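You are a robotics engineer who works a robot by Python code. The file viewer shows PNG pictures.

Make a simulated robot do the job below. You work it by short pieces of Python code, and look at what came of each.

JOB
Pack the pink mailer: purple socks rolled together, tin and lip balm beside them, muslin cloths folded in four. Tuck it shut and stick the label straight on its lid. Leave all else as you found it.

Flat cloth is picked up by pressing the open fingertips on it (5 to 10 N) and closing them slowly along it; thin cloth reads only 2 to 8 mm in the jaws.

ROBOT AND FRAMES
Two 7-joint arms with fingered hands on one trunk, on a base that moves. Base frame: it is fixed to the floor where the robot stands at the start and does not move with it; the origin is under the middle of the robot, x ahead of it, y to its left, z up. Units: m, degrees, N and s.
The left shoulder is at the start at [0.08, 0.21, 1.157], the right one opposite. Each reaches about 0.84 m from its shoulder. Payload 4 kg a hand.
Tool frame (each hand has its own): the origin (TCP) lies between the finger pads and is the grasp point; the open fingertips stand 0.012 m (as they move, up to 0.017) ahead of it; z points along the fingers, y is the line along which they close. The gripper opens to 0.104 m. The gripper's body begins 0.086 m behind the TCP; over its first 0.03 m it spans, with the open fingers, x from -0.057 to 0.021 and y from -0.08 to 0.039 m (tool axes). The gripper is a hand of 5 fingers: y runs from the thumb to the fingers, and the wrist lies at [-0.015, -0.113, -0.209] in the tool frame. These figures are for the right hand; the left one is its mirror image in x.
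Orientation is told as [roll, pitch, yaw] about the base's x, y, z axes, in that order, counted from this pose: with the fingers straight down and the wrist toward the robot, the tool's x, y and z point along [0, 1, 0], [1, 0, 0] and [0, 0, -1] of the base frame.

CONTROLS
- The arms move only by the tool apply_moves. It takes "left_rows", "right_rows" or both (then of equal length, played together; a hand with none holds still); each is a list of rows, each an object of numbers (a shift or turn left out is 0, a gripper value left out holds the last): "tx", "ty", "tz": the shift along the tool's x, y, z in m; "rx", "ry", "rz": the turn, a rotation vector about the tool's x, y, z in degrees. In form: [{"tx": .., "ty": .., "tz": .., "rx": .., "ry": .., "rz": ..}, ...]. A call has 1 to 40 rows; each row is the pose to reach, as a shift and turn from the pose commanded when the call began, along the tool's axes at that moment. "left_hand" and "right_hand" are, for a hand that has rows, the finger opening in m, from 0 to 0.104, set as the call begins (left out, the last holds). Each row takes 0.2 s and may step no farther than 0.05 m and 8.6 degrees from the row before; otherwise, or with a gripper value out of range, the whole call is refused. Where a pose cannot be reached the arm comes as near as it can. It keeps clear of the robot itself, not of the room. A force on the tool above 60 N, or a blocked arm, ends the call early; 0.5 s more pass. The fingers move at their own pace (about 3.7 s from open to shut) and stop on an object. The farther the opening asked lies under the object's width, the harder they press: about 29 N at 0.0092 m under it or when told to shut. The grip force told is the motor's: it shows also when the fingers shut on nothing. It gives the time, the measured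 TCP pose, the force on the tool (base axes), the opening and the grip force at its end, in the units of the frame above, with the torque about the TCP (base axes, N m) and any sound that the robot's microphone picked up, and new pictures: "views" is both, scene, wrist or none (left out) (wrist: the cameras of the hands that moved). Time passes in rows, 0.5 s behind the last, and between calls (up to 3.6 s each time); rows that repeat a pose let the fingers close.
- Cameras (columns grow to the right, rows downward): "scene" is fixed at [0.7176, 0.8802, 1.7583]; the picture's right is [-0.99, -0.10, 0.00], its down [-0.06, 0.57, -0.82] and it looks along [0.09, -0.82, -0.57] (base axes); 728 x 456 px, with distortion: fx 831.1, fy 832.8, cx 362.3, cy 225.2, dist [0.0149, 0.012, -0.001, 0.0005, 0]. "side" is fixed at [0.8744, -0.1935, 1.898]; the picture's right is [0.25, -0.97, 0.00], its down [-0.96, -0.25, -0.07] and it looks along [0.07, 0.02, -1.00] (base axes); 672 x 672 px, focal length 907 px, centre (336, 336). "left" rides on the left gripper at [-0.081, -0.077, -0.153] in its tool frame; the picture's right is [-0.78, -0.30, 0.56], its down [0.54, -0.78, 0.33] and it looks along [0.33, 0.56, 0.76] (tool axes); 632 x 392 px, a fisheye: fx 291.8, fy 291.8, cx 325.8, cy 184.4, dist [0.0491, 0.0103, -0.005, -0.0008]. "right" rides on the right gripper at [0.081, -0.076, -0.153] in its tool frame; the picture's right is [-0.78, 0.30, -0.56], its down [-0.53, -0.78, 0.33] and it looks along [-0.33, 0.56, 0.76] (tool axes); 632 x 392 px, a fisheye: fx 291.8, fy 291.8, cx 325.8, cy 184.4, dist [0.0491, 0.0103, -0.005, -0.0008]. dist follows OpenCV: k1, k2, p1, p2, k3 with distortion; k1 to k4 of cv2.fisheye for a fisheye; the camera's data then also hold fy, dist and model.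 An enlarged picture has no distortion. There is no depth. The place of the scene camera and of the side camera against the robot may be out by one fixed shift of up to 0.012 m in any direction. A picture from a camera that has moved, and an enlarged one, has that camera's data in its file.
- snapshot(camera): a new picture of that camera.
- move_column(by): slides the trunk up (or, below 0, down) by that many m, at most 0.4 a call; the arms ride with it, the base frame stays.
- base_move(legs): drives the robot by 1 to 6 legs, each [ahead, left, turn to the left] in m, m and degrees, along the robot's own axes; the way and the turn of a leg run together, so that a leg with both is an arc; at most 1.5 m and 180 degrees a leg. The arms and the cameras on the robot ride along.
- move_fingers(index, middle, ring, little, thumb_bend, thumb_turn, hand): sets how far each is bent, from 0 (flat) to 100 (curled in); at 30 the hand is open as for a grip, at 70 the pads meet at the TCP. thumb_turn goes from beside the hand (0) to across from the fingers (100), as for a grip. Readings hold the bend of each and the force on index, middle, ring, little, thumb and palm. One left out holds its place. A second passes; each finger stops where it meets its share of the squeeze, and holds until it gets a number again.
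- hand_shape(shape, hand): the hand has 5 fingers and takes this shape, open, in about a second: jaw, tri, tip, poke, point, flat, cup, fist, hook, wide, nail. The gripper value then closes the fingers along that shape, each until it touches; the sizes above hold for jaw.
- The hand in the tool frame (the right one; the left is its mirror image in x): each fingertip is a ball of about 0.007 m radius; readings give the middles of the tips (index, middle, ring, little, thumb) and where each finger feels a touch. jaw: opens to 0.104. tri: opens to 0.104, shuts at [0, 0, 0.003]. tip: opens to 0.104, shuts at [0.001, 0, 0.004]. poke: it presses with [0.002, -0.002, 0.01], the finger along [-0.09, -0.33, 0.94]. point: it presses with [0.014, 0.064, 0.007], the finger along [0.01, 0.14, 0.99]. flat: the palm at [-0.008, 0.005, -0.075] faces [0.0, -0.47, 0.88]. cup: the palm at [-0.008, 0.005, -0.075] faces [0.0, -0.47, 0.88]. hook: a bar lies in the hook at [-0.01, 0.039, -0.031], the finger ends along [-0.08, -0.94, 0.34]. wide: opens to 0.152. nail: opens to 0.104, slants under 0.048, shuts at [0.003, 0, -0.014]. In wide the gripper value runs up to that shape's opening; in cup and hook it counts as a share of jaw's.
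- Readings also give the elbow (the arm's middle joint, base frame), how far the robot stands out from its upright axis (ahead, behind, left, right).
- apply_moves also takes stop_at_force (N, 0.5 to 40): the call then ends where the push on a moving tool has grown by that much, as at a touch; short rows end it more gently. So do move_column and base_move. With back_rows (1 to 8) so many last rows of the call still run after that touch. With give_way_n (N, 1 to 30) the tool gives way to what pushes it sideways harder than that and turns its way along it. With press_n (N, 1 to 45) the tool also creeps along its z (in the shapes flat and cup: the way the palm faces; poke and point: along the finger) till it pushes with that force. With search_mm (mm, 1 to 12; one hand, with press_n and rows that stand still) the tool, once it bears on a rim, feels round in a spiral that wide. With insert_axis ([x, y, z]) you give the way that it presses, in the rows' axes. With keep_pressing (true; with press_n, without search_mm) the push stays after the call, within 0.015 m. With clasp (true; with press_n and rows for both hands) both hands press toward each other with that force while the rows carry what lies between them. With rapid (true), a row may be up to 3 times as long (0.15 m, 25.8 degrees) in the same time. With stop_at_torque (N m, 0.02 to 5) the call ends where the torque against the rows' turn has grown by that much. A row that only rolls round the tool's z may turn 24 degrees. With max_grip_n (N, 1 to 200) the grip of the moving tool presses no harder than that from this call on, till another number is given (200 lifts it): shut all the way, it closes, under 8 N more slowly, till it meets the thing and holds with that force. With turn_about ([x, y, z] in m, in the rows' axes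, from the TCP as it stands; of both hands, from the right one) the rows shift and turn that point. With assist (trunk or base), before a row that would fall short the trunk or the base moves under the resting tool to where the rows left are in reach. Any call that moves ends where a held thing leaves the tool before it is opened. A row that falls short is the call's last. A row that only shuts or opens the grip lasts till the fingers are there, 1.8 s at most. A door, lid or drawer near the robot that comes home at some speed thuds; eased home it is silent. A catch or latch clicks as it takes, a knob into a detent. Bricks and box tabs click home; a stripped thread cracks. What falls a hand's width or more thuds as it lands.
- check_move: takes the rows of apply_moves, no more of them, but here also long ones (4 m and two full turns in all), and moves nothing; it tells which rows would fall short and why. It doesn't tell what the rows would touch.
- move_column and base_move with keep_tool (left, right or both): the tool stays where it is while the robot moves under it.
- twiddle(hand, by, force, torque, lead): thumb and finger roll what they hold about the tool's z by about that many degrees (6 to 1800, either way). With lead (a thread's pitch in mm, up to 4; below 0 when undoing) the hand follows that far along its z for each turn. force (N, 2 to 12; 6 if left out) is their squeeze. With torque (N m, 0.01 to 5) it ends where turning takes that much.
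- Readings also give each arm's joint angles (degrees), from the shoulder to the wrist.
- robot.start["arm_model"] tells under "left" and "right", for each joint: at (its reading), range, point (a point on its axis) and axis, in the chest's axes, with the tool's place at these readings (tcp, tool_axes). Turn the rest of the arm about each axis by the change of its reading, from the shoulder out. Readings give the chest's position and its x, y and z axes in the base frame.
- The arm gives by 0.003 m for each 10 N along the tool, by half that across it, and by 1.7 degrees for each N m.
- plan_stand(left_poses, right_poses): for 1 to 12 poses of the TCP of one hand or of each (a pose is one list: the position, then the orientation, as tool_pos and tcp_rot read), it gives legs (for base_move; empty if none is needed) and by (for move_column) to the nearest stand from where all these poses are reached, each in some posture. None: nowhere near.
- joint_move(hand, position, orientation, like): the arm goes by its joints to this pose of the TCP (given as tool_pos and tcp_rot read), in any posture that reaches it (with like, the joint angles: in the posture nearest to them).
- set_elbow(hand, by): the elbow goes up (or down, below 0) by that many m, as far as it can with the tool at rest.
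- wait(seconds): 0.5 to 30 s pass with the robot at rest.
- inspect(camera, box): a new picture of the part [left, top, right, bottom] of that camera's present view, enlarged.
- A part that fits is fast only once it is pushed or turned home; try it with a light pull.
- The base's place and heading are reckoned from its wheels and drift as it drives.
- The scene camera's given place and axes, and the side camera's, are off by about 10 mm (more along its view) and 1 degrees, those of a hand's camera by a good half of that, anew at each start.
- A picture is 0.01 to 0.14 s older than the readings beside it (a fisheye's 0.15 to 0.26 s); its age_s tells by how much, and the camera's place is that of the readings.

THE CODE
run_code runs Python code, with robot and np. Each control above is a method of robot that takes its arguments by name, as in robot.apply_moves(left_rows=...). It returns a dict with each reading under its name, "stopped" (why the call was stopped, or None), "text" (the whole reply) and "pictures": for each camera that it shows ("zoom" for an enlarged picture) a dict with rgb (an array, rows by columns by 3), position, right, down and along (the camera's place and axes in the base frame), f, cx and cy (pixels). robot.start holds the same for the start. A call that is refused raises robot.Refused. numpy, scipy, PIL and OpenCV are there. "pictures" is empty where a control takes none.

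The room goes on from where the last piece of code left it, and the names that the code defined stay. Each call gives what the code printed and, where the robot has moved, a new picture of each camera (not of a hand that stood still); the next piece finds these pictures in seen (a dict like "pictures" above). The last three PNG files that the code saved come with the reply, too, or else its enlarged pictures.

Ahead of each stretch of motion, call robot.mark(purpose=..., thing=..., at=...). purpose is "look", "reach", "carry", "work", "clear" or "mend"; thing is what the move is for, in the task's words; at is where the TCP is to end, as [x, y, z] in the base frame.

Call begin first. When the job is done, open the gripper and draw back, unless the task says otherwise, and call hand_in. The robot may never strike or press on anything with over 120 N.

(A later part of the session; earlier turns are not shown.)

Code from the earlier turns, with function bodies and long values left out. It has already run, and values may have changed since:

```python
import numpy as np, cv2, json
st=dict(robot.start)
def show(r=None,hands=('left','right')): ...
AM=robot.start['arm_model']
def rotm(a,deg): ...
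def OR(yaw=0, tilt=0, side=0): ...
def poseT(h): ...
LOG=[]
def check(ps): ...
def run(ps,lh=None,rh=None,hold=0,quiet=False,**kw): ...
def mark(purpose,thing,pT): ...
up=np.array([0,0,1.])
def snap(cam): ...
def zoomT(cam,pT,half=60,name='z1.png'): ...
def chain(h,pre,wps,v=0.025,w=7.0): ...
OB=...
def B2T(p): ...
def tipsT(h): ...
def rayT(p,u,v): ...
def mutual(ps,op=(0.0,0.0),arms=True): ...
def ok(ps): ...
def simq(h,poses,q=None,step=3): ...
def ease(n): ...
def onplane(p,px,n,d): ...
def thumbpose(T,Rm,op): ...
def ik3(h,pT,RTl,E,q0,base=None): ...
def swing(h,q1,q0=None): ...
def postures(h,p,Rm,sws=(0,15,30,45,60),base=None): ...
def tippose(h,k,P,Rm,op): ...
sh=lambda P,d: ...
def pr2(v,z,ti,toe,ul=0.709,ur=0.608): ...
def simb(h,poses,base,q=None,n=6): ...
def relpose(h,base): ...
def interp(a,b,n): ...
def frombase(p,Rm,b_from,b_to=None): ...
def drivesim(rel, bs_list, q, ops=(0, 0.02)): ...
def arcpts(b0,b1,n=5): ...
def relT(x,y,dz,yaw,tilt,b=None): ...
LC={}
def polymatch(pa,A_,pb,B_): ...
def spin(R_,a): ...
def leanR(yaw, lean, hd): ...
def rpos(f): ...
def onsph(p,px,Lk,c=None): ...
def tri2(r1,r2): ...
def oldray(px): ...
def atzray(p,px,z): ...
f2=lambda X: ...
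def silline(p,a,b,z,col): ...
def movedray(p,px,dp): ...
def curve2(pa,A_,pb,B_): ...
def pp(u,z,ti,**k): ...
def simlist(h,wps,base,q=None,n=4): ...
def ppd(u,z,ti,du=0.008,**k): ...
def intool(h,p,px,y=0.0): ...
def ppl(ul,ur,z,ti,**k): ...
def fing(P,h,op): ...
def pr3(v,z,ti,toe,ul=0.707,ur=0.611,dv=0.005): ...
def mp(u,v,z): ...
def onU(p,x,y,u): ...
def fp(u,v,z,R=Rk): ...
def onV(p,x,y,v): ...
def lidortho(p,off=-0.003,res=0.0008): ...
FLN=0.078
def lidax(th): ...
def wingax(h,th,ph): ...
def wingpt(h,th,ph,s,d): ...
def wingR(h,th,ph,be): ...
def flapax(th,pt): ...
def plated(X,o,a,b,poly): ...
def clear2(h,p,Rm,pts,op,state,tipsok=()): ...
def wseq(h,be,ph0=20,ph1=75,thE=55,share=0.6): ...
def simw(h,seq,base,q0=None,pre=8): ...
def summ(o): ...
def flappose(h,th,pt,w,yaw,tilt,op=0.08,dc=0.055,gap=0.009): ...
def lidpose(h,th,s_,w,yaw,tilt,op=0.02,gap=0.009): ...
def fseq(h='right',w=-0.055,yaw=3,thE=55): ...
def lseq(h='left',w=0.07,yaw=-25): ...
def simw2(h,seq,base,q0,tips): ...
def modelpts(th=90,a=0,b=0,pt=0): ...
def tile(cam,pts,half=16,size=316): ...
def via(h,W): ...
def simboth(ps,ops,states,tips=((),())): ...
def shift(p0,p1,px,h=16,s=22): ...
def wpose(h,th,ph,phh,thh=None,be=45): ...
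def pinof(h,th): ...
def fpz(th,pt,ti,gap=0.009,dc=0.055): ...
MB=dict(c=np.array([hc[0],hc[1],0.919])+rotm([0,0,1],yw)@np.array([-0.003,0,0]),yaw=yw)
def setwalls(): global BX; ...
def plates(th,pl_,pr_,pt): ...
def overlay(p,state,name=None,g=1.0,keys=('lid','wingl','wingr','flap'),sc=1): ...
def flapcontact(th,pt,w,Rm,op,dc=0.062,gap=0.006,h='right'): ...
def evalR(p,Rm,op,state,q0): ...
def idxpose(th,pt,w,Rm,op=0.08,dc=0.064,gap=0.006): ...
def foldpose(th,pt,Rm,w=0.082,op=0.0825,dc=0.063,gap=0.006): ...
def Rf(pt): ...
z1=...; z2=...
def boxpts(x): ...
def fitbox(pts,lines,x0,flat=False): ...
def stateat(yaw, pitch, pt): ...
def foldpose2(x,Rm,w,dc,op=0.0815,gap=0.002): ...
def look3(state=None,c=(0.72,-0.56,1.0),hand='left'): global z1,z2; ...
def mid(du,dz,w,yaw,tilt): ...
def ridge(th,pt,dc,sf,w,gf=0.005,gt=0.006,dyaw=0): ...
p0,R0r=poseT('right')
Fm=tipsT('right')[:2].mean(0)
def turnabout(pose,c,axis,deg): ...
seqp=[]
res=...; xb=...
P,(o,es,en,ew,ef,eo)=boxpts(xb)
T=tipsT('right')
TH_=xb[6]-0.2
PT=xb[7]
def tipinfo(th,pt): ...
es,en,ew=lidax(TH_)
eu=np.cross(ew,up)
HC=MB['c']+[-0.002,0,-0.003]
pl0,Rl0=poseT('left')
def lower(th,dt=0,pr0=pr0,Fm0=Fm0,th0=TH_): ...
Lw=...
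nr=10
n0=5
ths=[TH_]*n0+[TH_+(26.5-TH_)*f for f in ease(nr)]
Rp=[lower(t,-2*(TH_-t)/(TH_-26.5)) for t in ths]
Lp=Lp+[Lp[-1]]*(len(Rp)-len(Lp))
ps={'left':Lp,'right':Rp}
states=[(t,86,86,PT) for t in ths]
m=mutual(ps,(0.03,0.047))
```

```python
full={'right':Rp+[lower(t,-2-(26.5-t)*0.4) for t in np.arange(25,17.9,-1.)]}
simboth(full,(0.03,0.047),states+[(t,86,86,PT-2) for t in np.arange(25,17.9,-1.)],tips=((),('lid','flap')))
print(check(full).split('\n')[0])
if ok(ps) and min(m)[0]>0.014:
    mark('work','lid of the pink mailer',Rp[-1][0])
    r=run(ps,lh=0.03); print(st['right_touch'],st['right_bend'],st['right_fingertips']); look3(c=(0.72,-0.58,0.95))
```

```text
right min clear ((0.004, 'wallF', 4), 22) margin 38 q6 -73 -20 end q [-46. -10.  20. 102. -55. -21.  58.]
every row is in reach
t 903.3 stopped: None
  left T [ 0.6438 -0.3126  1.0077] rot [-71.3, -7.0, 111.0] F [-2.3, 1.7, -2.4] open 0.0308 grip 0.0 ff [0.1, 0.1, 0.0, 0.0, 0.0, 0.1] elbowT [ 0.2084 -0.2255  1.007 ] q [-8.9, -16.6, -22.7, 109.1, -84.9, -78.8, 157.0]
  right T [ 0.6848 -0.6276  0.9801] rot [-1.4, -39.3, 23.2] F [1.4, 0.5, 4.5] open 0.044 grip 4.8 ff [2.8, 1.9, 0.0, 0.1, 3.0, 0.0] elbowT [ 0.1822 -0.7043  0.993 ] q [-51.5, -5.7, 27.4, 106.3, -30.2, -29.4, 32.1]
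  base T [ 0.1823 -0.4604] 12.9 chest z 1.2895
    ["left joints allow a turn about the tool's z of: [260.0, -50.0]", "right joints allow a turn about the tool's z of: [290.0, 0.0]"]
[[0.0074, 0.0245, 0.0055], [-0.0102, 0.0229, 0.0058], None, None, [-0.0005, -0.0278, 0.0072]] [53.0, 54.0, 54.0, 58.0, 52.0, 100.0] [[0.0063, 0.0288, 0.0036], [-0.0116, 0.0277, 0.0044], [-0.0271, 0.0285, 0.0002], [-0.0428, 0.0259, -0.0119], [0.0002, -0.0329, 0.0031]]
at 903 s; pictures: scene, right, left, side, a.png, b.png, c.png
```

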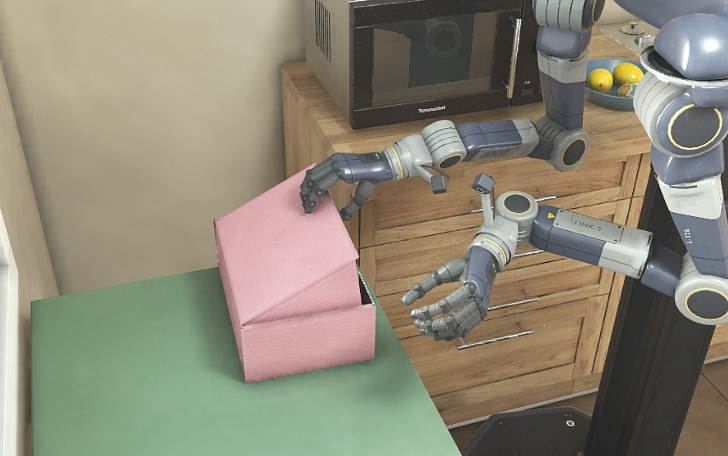

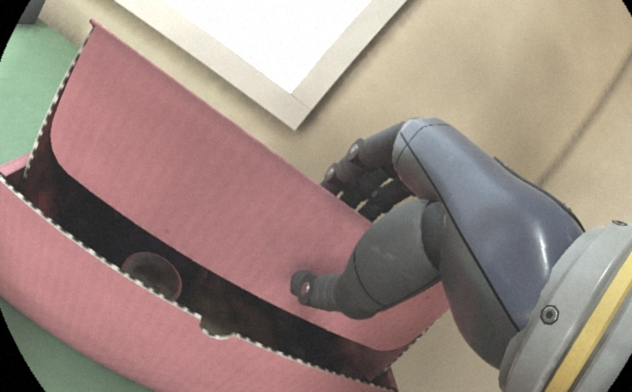

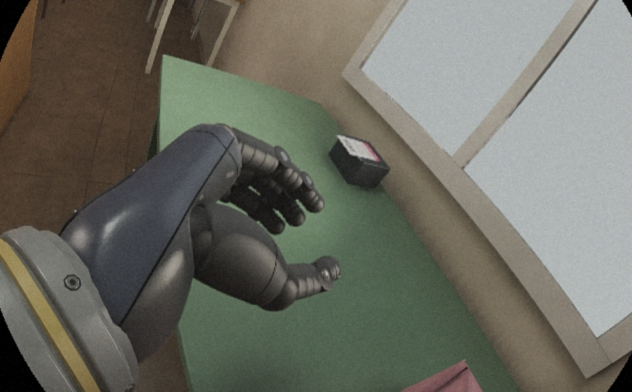

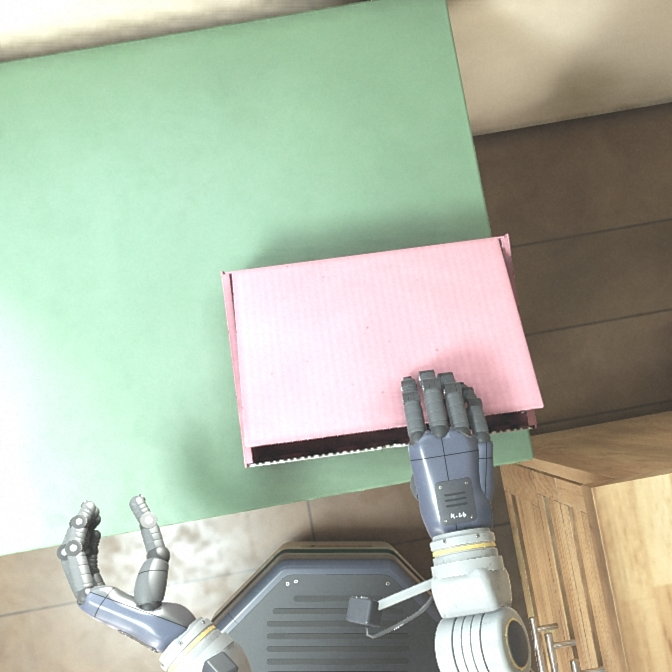

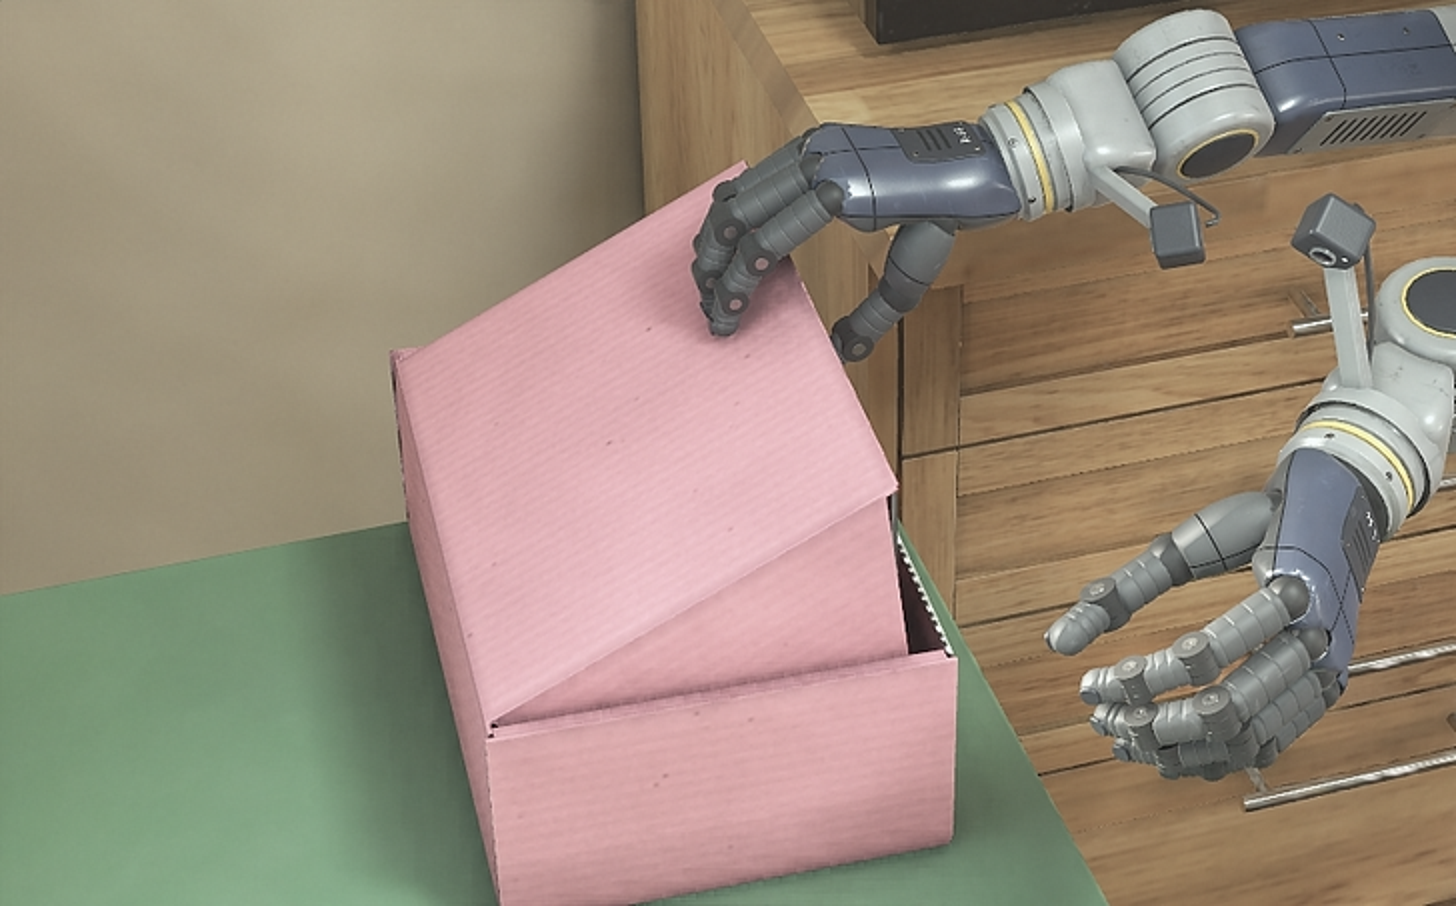

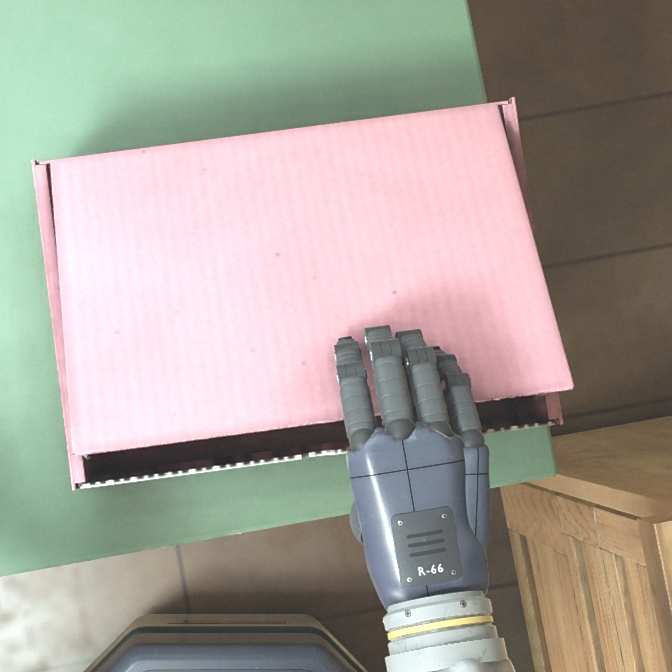

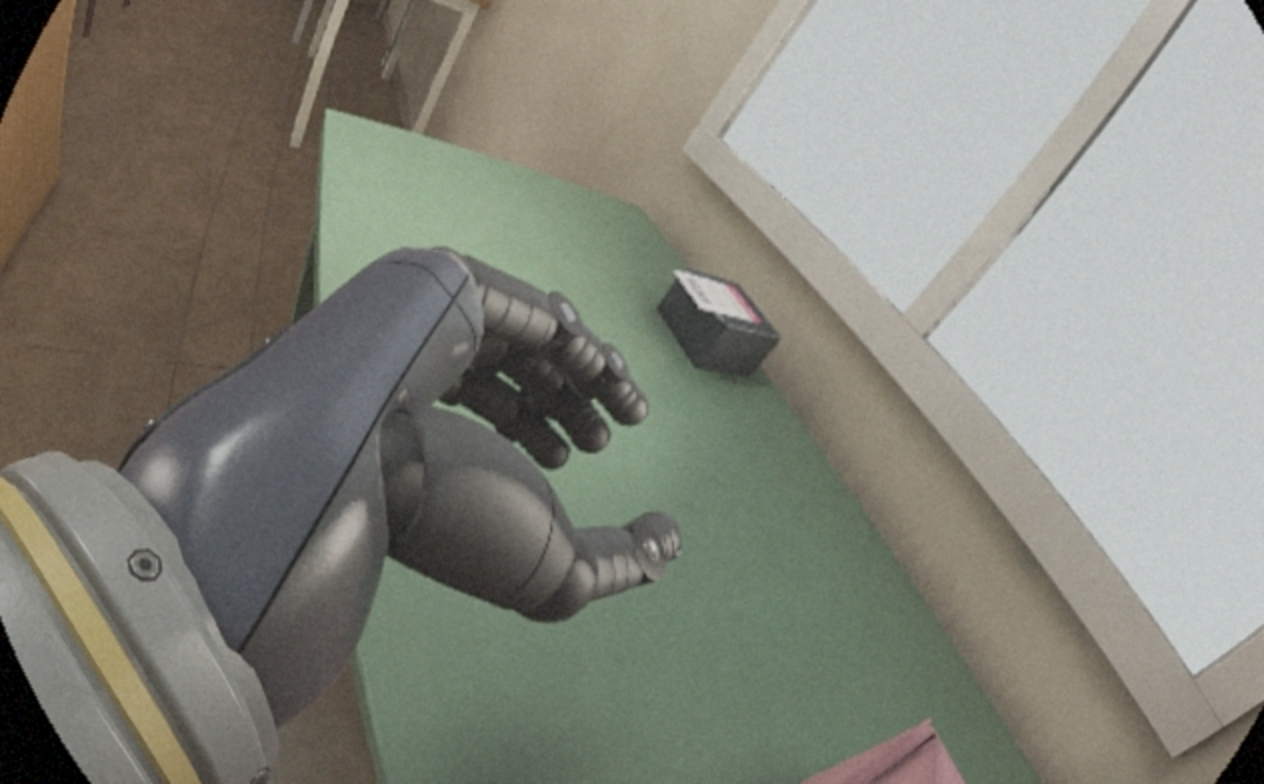

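```python
xb,res=fitbox([(z1,'CL',(897,487),2),(z1,'CR',(745,161),2),(z1,'BR',(390,352),2),(z1,'BL',(486,742),2),(z1,'FL',(957,658),2),(z2,'BL',(31,161),1),(z2,'BR',(514,97),1),(z2,'CR',(574,388),1),(z2,'CL',(73,455),1),(z2,'FR',(563,423),1),(z2,'FL',(72,489),1)],
   [],np.r_[0.85,-0.61,0.919,-4,0,0,27,112],flat=False)
print(xb.round(4),res.round(1))
MB['c']=np.r_[xb[:2],0.919]; MB['yaw']=xb[3]; TH_=xb[6]; setwalls()
o,ef,eo,ew=flapax(TH_,112); es,en,_=lidax(TH_); T=tipsT('right'); print('flap',np.c_[(T-o)@ef,(T-o)@eo,(T-o)@ew].round(4)); print('lid',np.c_[(T-MB['c'])@es,-(T-MB['c'])@en].round(4)); print(T[4])
overlay(snap('right'),(TH_,88,88,113),'c.png',g=0.9,sc=2)
print(tipinfo(TH_,113))
```

```text
[  0.8567  -0.6084   0.9188  -3.3568   0.       0.1564  26.8779 112.    ] [ 0.3  0.1 -1.  -0.1  0.3 -1.4  1.3 -0.9 -0.9 -0.6  0.5  0.2  0.   1.
 -2.  -0.3  0.5 -0.2 -0.6 -0.5  0.5 -0.3 -0.6]
flap [[ 0.0138 -0.0398 -0.0219]
 [ 0.0148 -0.0401 -0.0398]
 [ 0.0109 -0.0382 -0.0553]
 [ 0.0037 -0.0283 -0.0711]
 [ 0.0563  0.0045 -0.0301]]
lid [[ 0.1649  0.0021]
 [ 0.1643  0.0013]
 [ 0.1675  0.0042]
 [ 0.1794  0.0072]
 [ 0.1901 -0.0539]]
[ 0.6613 -0.6271  0.9569]
(np.float64(0.18991336825434343), np.float64(0.9347614389290604))
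at 903 s; pictures: c.png
```

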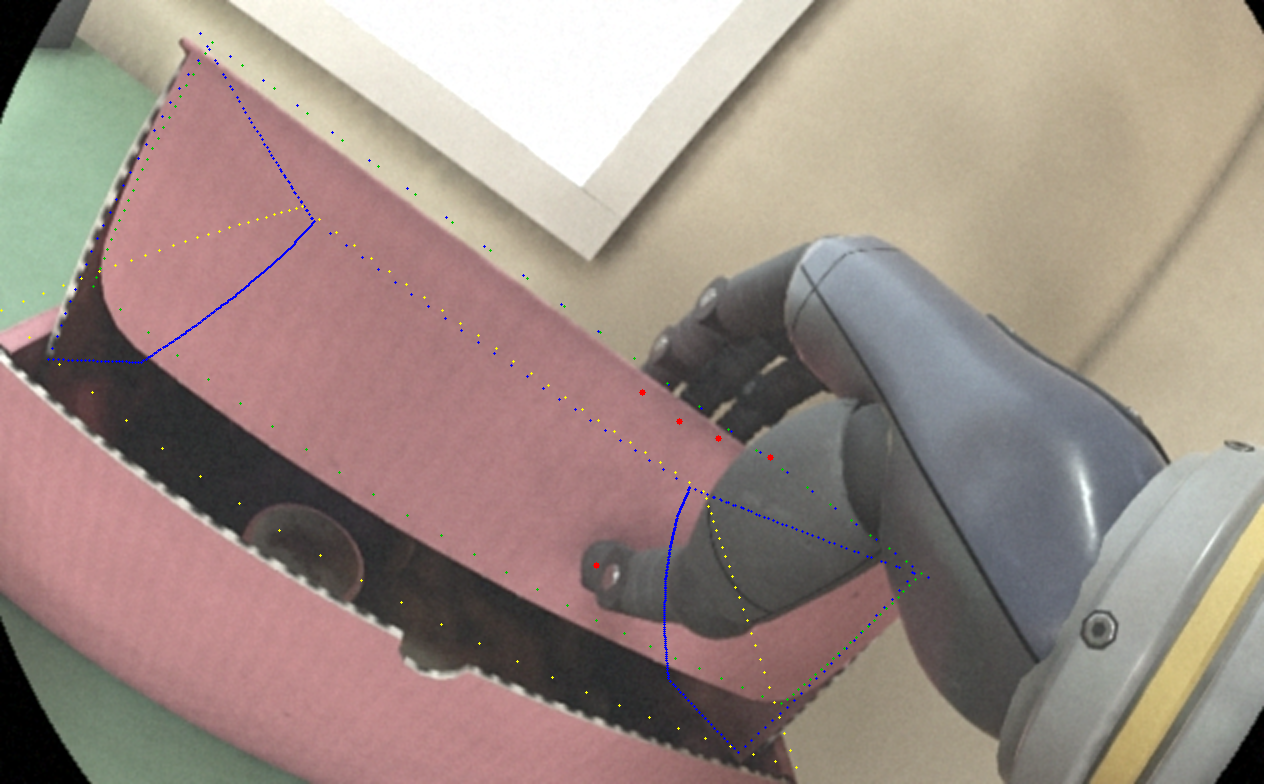

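```python
es,en,ew=lidax(TH_); eu=np.cross(ew,up); HC=MB['c']+[-0.002,0,-0.004]
pr1=poseT('right'); Fm1=tipsT('right')[:2].mean(0); th1=TH_; tilt1=np.degrees(np.arcsin(pr1[1][2,1]))
def lower2(th,tilt): return lower(th,tilt-(tilt1+th1-th),pr1,Fm1,th1)
Tloc=pr1[1].T@(tipsT('right')[4]-pr1[0])
sq=[(26,40),(24.3,41.2),(22.4,42.4),(20.6,43),(19,42),(17.6,38.5),(16.2,34),(14.8,29.5),(13.5,25.5),(12.6,23),(12.2,22)]
Rp=[lower2(*x) for x in sq]
for (t,ti),(p,Rm) in zip(sq,Rp):
    Tm=p+Rm@Tloc; o=flapax(t,110)[0]+[-0.002,0,-0.004]; es_,en_,_=lidax(t); d=Tm-o; r_=np.hypot(d@es_,d@en_); pt=np.degrees(np.arctan2(d@en_,d@es_))+np.degrees(0.0065/r_)
    print(t,ti,'thumb horiz %.4f z %.4f r %.4f pt %.1f'%(-(Tm-HC)@eu,Tm[2],r_,pt),'tip',np.round(tipinfo(t,pt),4))
ps={'right':Rp}; simboth(ps,(0.03,0.044),[(t,88,88,110) for t,_ in sq],tips=((),('lid','flap','wallF'))); print(min(mutual(ps,(0.03,0.044))),ok(ps))
```

```text
26 40 thumb horiz 0.1927 z 0.9541 r 0.0521 pt 115.8 tip [0.1863 0.9317]
24.3 41.2 thumb horiz 0.1941 z 0.9487 r 0.0517 pt 115.4 tip [0.1871 0.9262]
22.4 42.4 thumb horiz 0.1956 z 0.9428 r 0.0512 pt 114.9 tip [0.188 0.92 ]
20.6 43 thumb horiz 0.1973 z 0.9376 r 0.0503 pt 114.0 tip [0.1891 0.914 ]
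19 42 thumb horiz 0.1997 z 0.9341 r 0.0484 pt 112.0 tip [0.1917 0.9085]
17.6 38.5 thumb horiz 0.2035 z 0.9333 r 0.0448 pt 108.0 tip [0.1968 0.9036]
16.2 34 thumb horiz 0.2076 z 0.9334 r 0.0403 pt 102.8 tip [0.2034 0.8989]
14.8 29.5 thumb horiz 0.2113 z 0.9337 r 0.0360 pt 97.1 tip [0.2106 0.8946]
13.5 25.5 thumb horiz 0.2143 z 0.9339 r 0.0322 pt 91.3 tip [0.2178 0.8911]
12.6 23 thumb horiz 0.2160 z 0.9339 r 0.0298 pt 87.1 tip [0.2228 0.889 ]
12.2 22 thumb horiz 0.2167 z 0.9337 r 0.0288 pt 85.3 tip [0.225  0.8881]
right min clear ((0.015, 'lid', 5), 0) margin 39 q6 -49 -22 end q [-50.   1.  30. 107. -13. -50.  13.]
(0.062, 44, 14) True
at 903 s; pictures: scene, side
```

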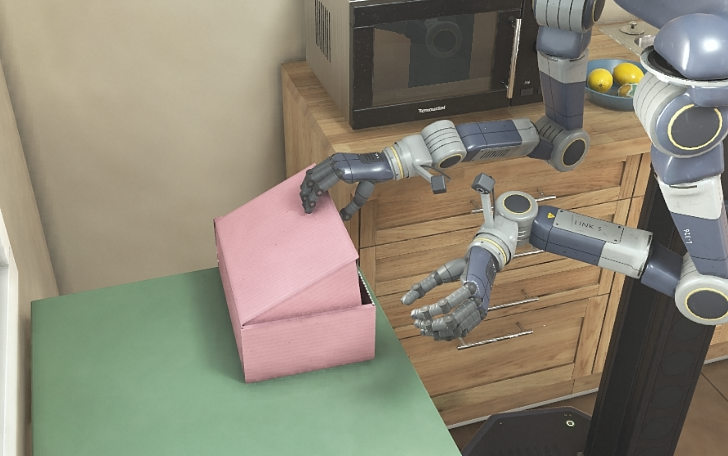

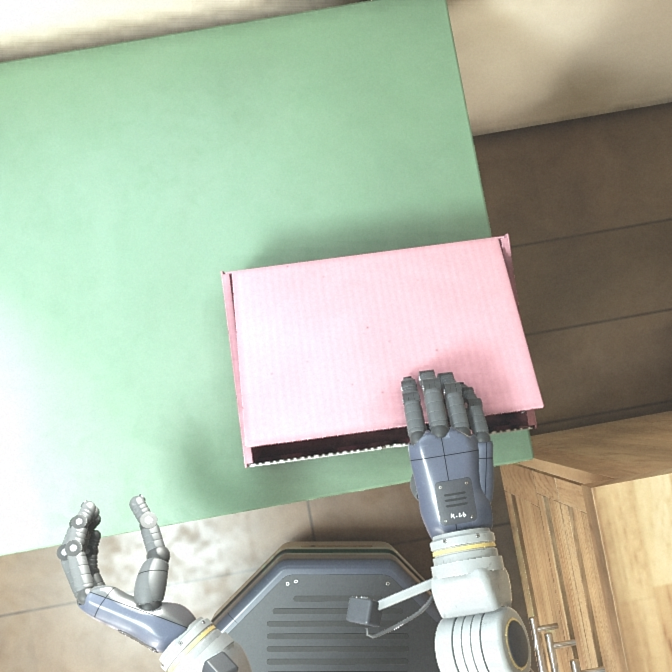

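```python
sq=[(26,40),(24.3,41.2),(22.4,42.4),(20.6,43.2),(19,43.3),(17.6,41),(16.2,36.8),(14.8,32.3),(13.5,28),(12.6,25.2),(12.2,24)]
ps={'right':[lower2(*x) for x in sq]}
if ok(ps):
    mark('work','lid of the pink mailer',ps['right'][-1][0])
    r=run(ps,stop_at_force=18); print(st['right_touch'],st['right_bend'],st['right_fingertips']); look3(c=(0.72,-0.58,0.93),hand='right')
```

```text
t 906.1 stopped: None
  right T [ 0.6656 -0.6257  0.9474] rot [-0.8, -23.8, 23.0] F [-0.6, -0.2, 3.9] open 0.0363 grip 2.4 ff [0.7, 2.6, 0.1, 0.0, 1.8, 0.1] elbowT [ 0.199  -0.6888  0.99  ] q [-51.5, -1.2, 29.8, 107.4, -14.6, -47.2, 15.9]
  base T [ 0.1823 -0.4604] 13.0 chest z 1.2895
    ["right joints allow a turn about the tool's z of: [210.0, -260.0]"]
[[0.0084, 0.0207, 0.01], [-0.0088, 0.0238, 0.0123], None, None, [0.0003, -0.0199, 0.0055]] [58.0, 56.0, 55.0, 61.0, 56.0, 100.0] [[0.0059, 0.0231, 0.0038], [-0.0104, 0.025, 0.0047], [-0.0271, 0.0272, 0.0], [-0.0424, 0.0209, -0.0118], [0.0003, -0.0262, 0.0033]]
at 906 s; pictures: scene, right, side, a.png, b.png, c.png
```

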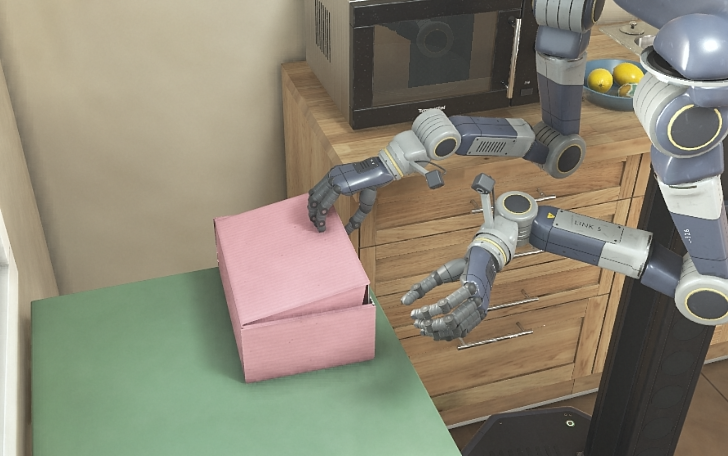

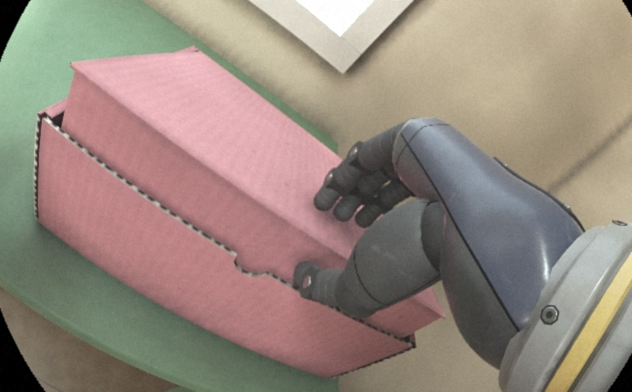

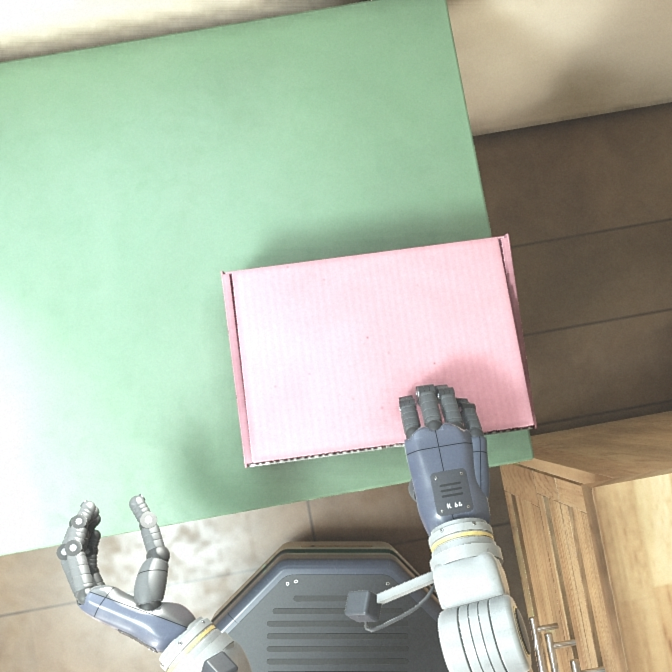

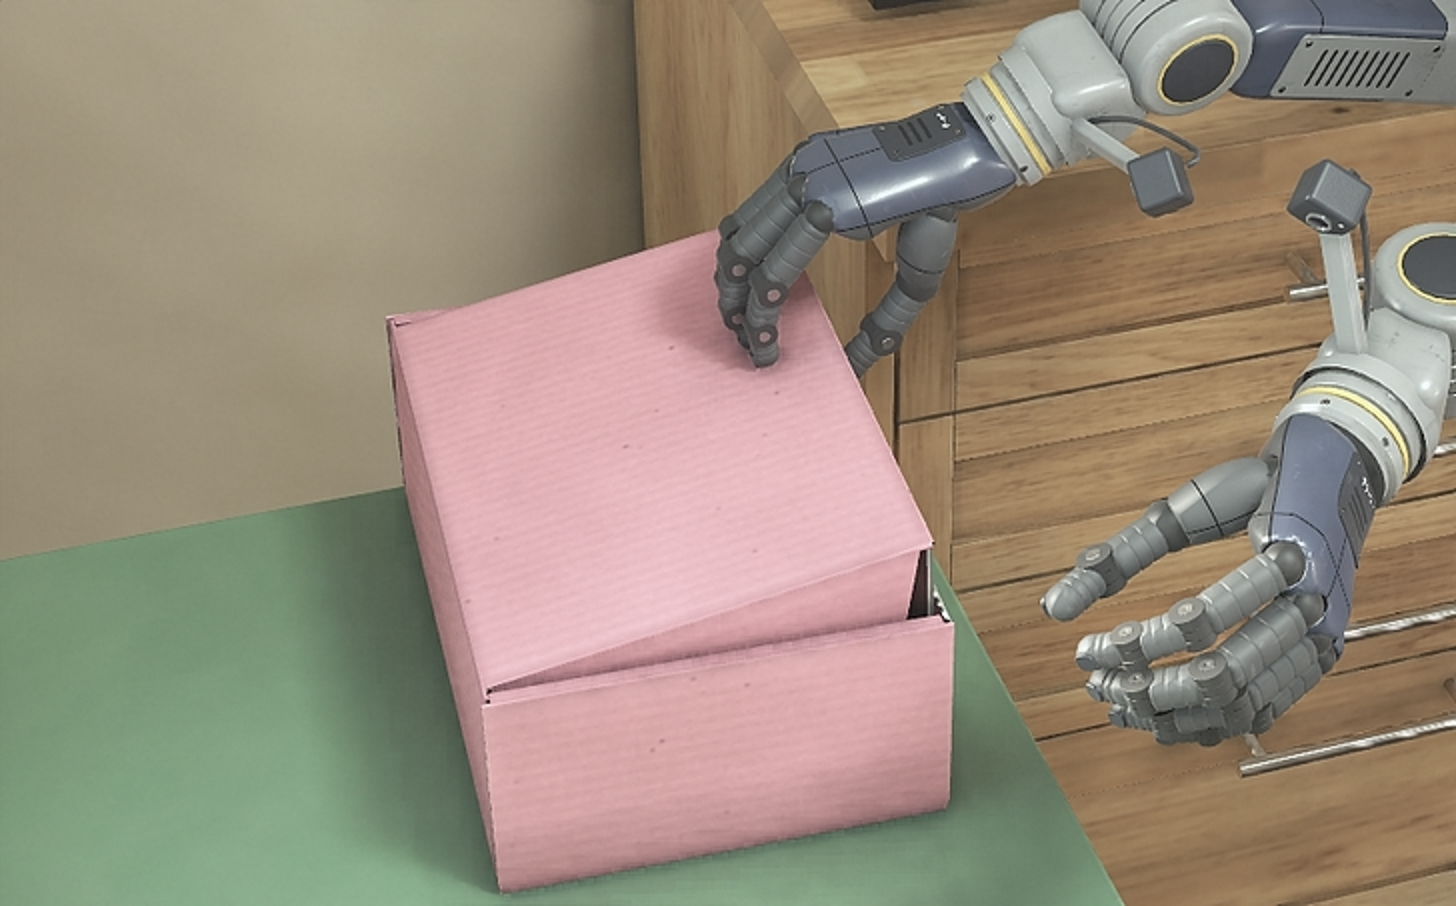

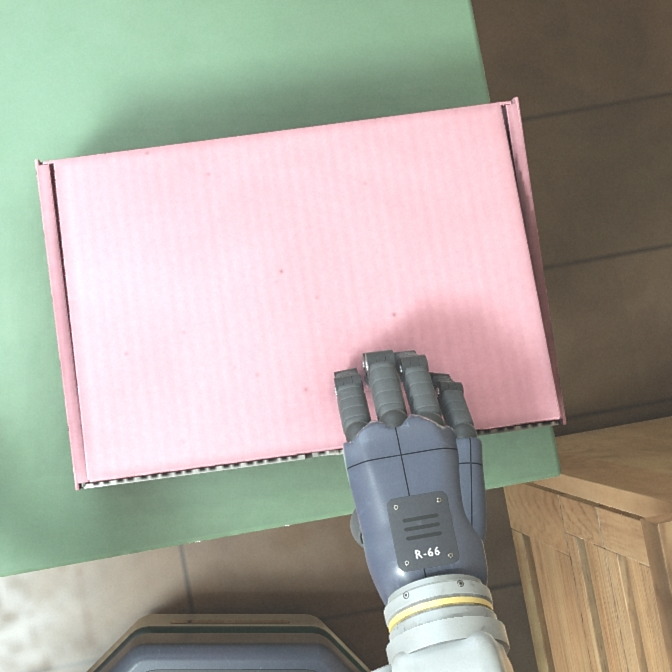

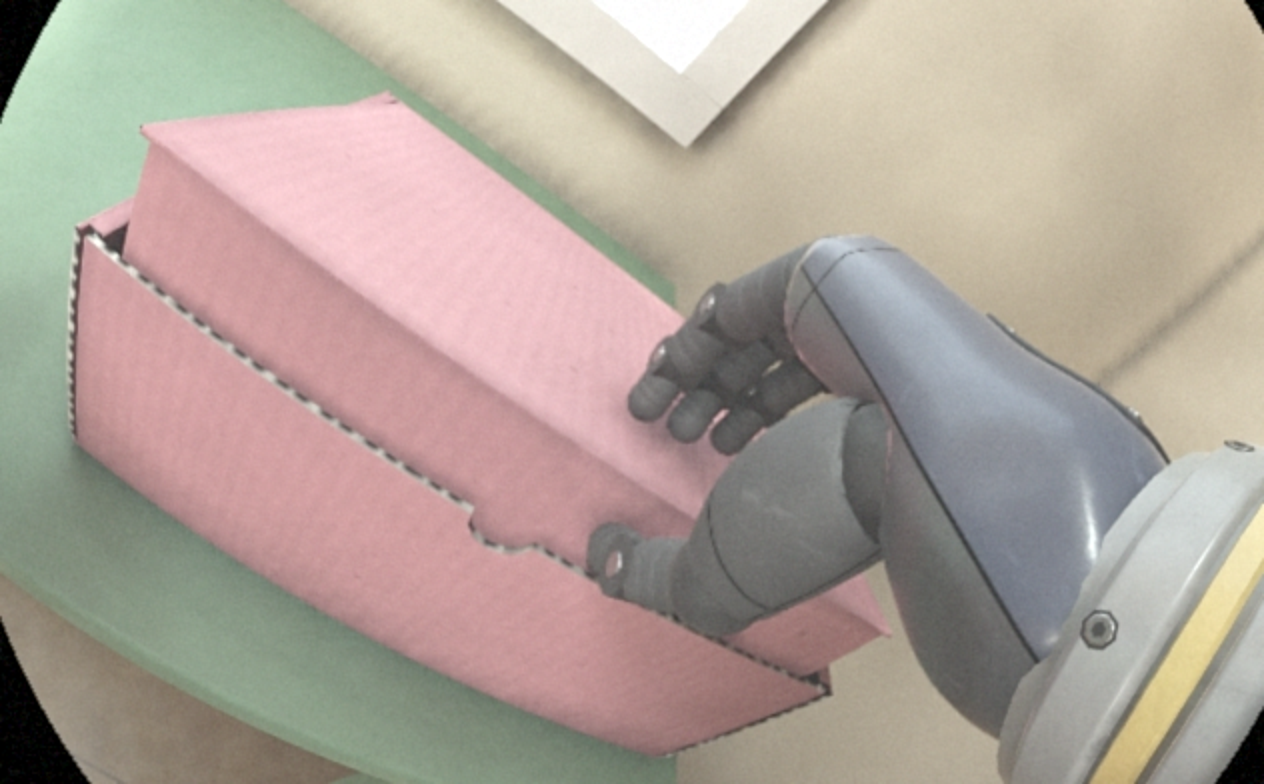

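```python
T=tipsT('right'); F=T[:2].mean(0); d=F-HC; sF=np.hypot(d@eu,d[2]); thF=np.degrees(np.arctan2(d[2],-d@eu)); wF=d@ew; print(sF,thF,wF,F)
op0=0.0363; opE=0.066; Rp=[]
for i,f in enumerate(ease(7)):
    t=np.radians(thF+(0.6-thF)*f); P_=HC+(-eu*np.cos(t)+up*np.sin(t))*(sF+0.003*f)+ew*wF
    Rm=OR(MB['yaw']+2,24-12*f); op_=min(opE,op0+0.007+0.0056*(i+1))
    Rp.append((P_-Rm@np.array([-0.0025,op_/2+0.007,0.004]),Rm)); Tm=Rp[-1][0]+Rm@np.array([0,-op_/2-0.008,0.003]); print(P_.round(4),'thumb',(-(Tm-HC)@eu).round(4),Tm[2].round(4))
ps={'right':Rp}
if ok(ps):
    mark('work','lid of the pink mailer',Rp[-1][0])
    r=run(ps,rh=opE,stop_at_force=10); print(st['right_touch'],st['right_bend'],tipsT('right').round(4)); look3(c=(0.72,-0.58,0.91),hand='right')
```

```text
0.1682865414870247 13.136162658746068 -0.029664123412428113 [ 0.6893 -0.6285  0.9532]
[ 0.6884 -0.6284  0.9503] thumb 0.2241 0.9263
[ 0.6867 -0.6283  0.9444] thumb 0.2318 0.9204
[ 0.6853 -0.6282  0.9383] thumb 0.2393 0.9148
[ 0.684  -0.6281  0.9323] thumb 0.2467 0.9096
[ 0.683  -0.6281  0.9261] thumb 0.2487 0.9061
[ 0.6822 -0.628   0.9199] thumb 0.2502 0.9027
[ 0.6819 -0.628   0.9168] thumb 0.2508 0.9009
t 908.4 stopped: None
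  right T [ 0.6426 -0.6256  0.9124] rot [-0.3, -12.2, 22.8] F [0.4, 0.8, 3.4] open 0.0657 grip 0.1 ff [0.1, 2.1, 0.1, 0.0, 0.0, 0.0] elbowT [ 0.2067 -0.6812  0.989 ] q [-50.3, 0.8, 30.2, 105.7, -9.9, -58.0, 11.7]
  base T [ 0.1823 -0.4604] 13.0 chest z 1.2895
    ["right joints allow a turn about the tool's z of: [190.0, -220.0]"]
[None, [-0.009, 0.0407, 0.0116], None, None, None] [45.0, 45.0, 45.0, 45.0, 44.0, 99.0] [[ 0.6831 -0.6201  0.9175]
 [ 0.6826 -0.6375  0.9173]
 [ 0.6819 -0.6538  0.921 ]
 [ 0.6798 -0.6694  0.9336]
 [ 0.6028 -0.6245  0.8999]]
at 908 s; pictures: scene, right, side, a.png, b.png, c.png
```

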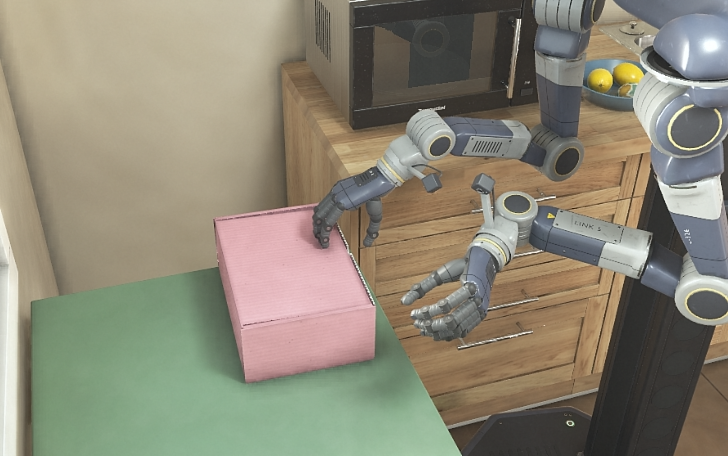

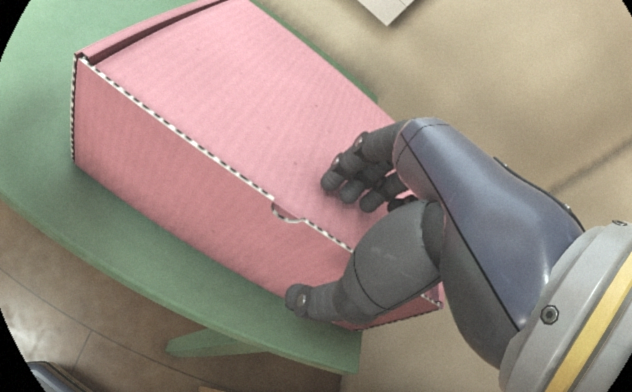

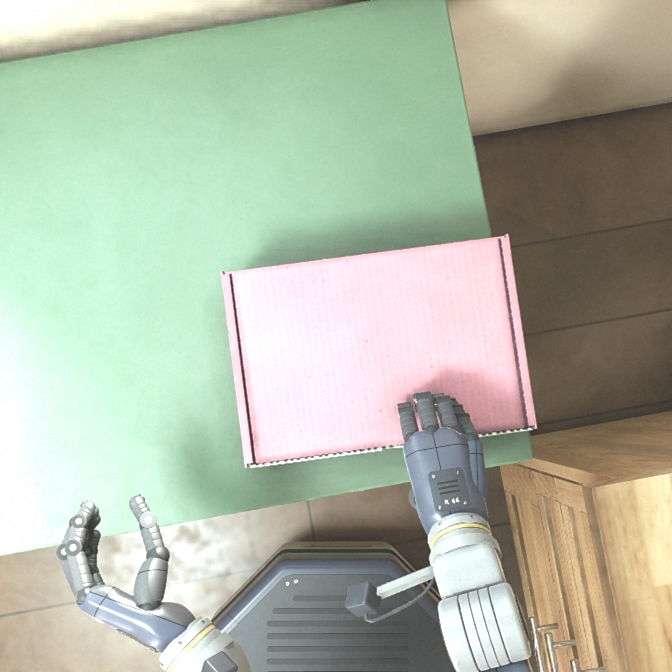

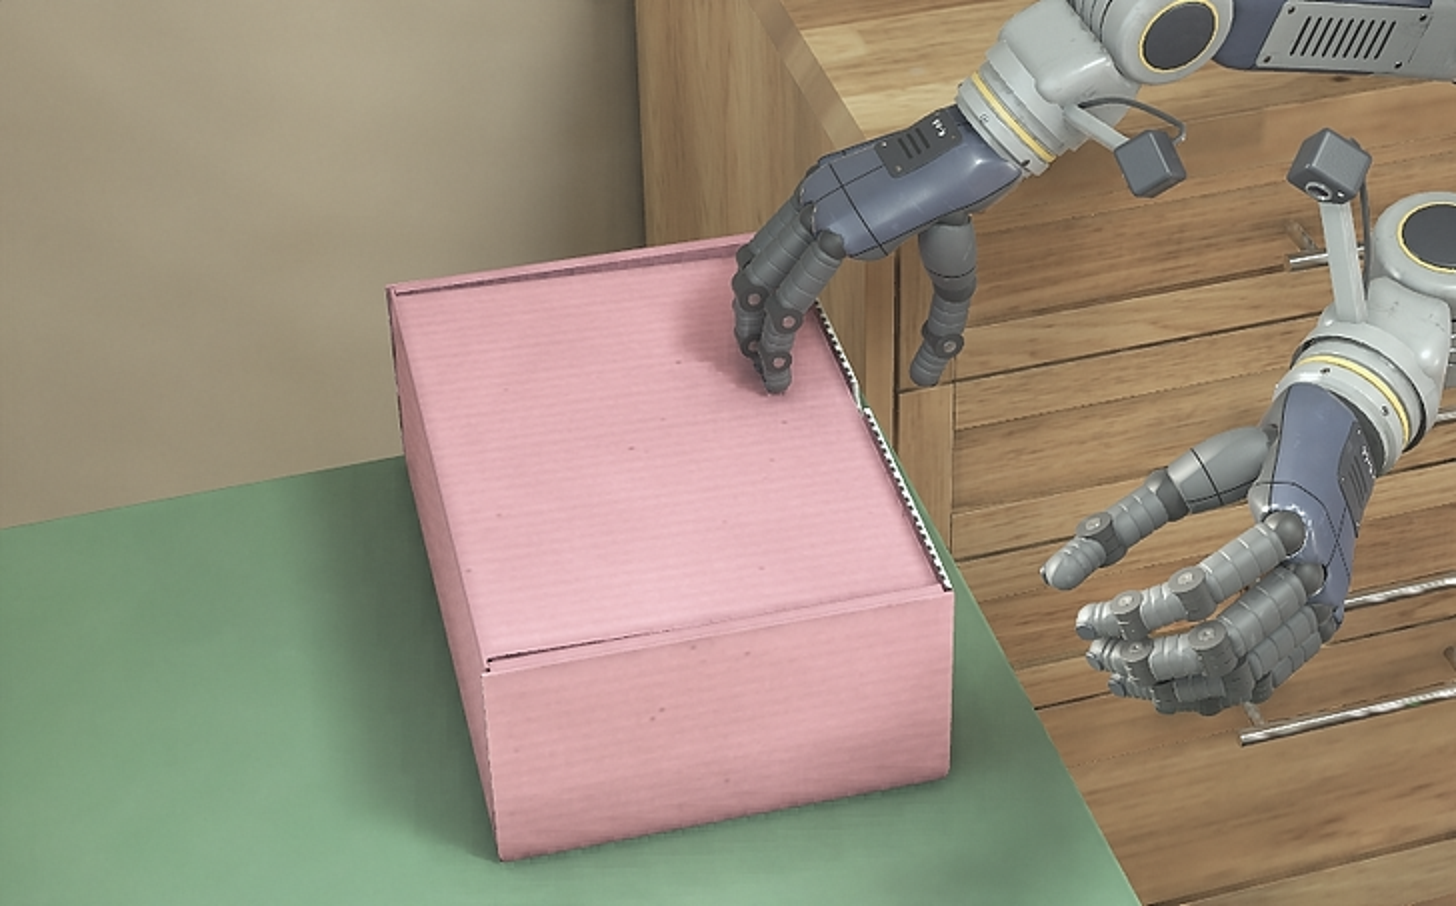

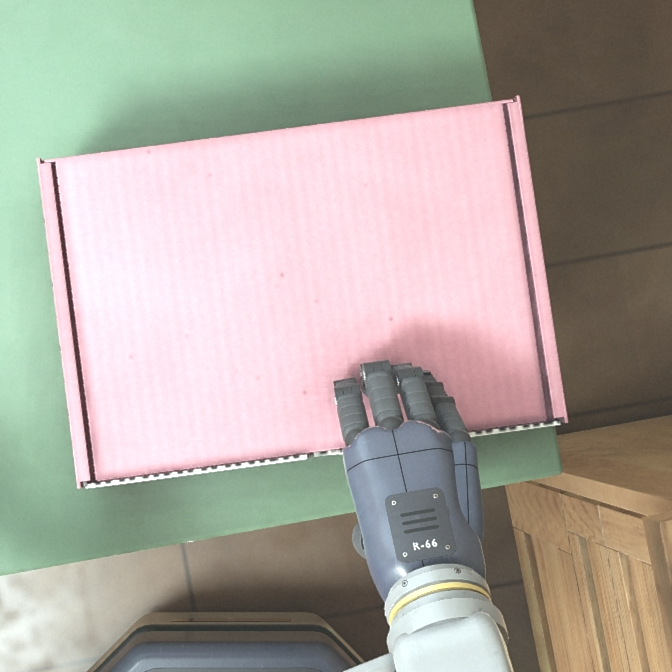

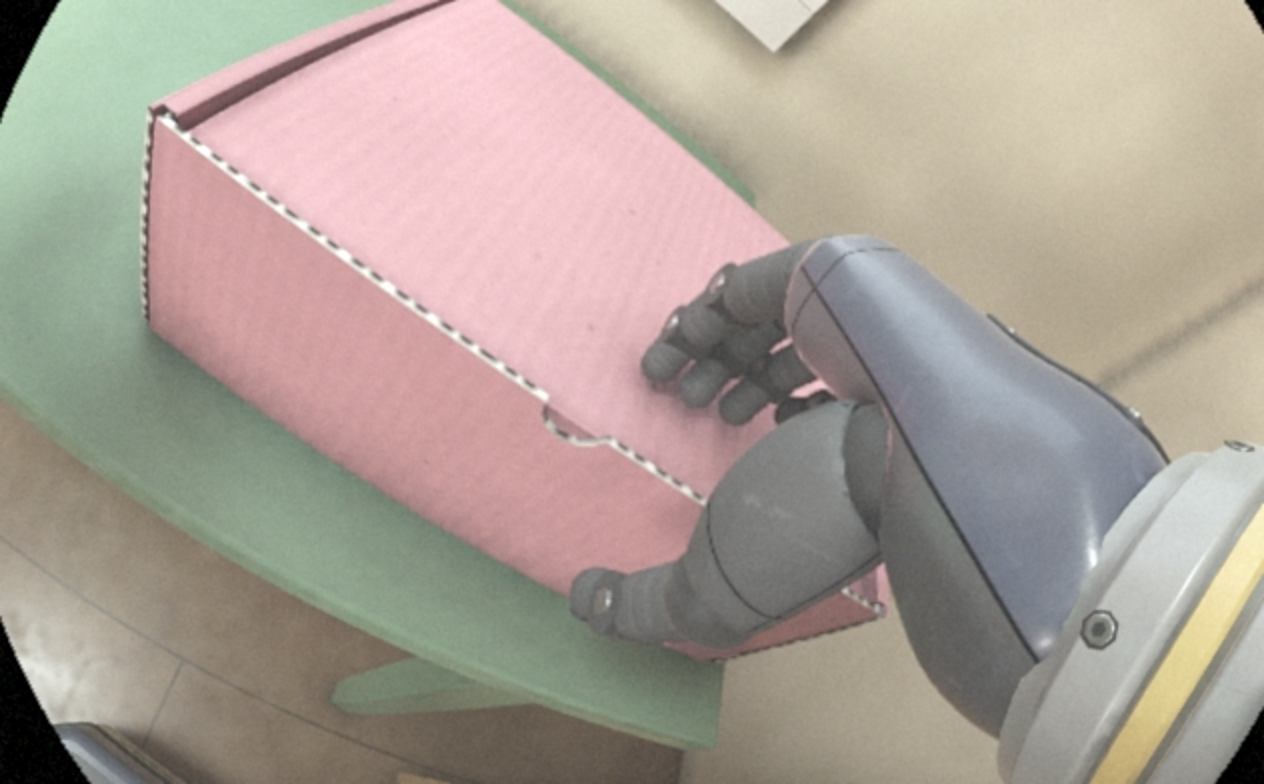

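```python
print(LC)
LCc=np.mean(list(LC.values()),0)
z=zoomT('left',LCc-[0,0,0.02],40,'a.png')
c_=[(np.linalg.norm(B2T(e['p']['position'])-LCc),i,e['cam'],e['clock']) for i,e in enumerate(LOG) if e['cam'] in('left','right')]
c_.sort(); print([(round(a,3),b,c,d) for a,b,c,d in c_[:14]])
import os; print([f for f in os.listdir('.') if f.endswith('png')][:80])
print(AM['left']['range'])
```

```text
{'NL': array([1.0196, 0.0892, 0.8733]), 'NR': array([1.0178, 0.0126, 0.8733]), 'FR': array([1.1332, 0.0097, 0.874 ]), 'FL': array([1.1356, 0.0862, 0.8738]), 'barL': array([1.0478, 0.1014, 0.8739]), 'barR': array([ 1.0422, -0.0004,  0.8725]), 'baseNL': array([1.0546, 0.1081, 0.7995]), 'baseNR': array([ 1.0518, -0.008 ,  0.7989])}
[(np.float64(0.16), 264, 'right', 530.9), (np.float64(0.169), 262, 'right', 525.2), (np.float64(0.299), 89, 'left', 241.9), (np.float64(0.299), 90, 'left', 241.9), (np.float64(0.299), 92, 'left', 241.9), (np.float64(0.308), 95, 'left', 245.7), (np.float64(0.308), 94, 'left', 243.3), (np.float64(0.314), 278, 'left', 546.8), (np.float64(0.315), 280, 'left', 549.5), (np.float64(0.315), 281, 'left', 549.5), (np.float64(0.318), 85, 'left', 229.2), (np.float64(0.319), 83, 'left', 225.4), (np.float64(0.322), 293, 'right', 598.0), (np.float64(0.33), 295, 'right', 600.0)]
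['l1.png', 'start_scene.png', 'start_side.png', 'l2.png', 'a.png', 'v1.png', 'c.png', 'a_right.png', 'tmp.png', 'z3.png', 'z1.png', 'start_right.png', 'o1.png', 'o_r.png', 'start_left.png', 'o2.png', 'z2.png', 'o_l.png', 'o.png', 'b.png', 'a_left.png']
[[-107.0, 107.0], [-66.0, 124.0], [-147.0, 147.0], [2.0, 147.0], [-164.0, 164.0], [-115.0, 115.0], [-172.0, 172.0]]
at 908 s; pictures: a.png
```

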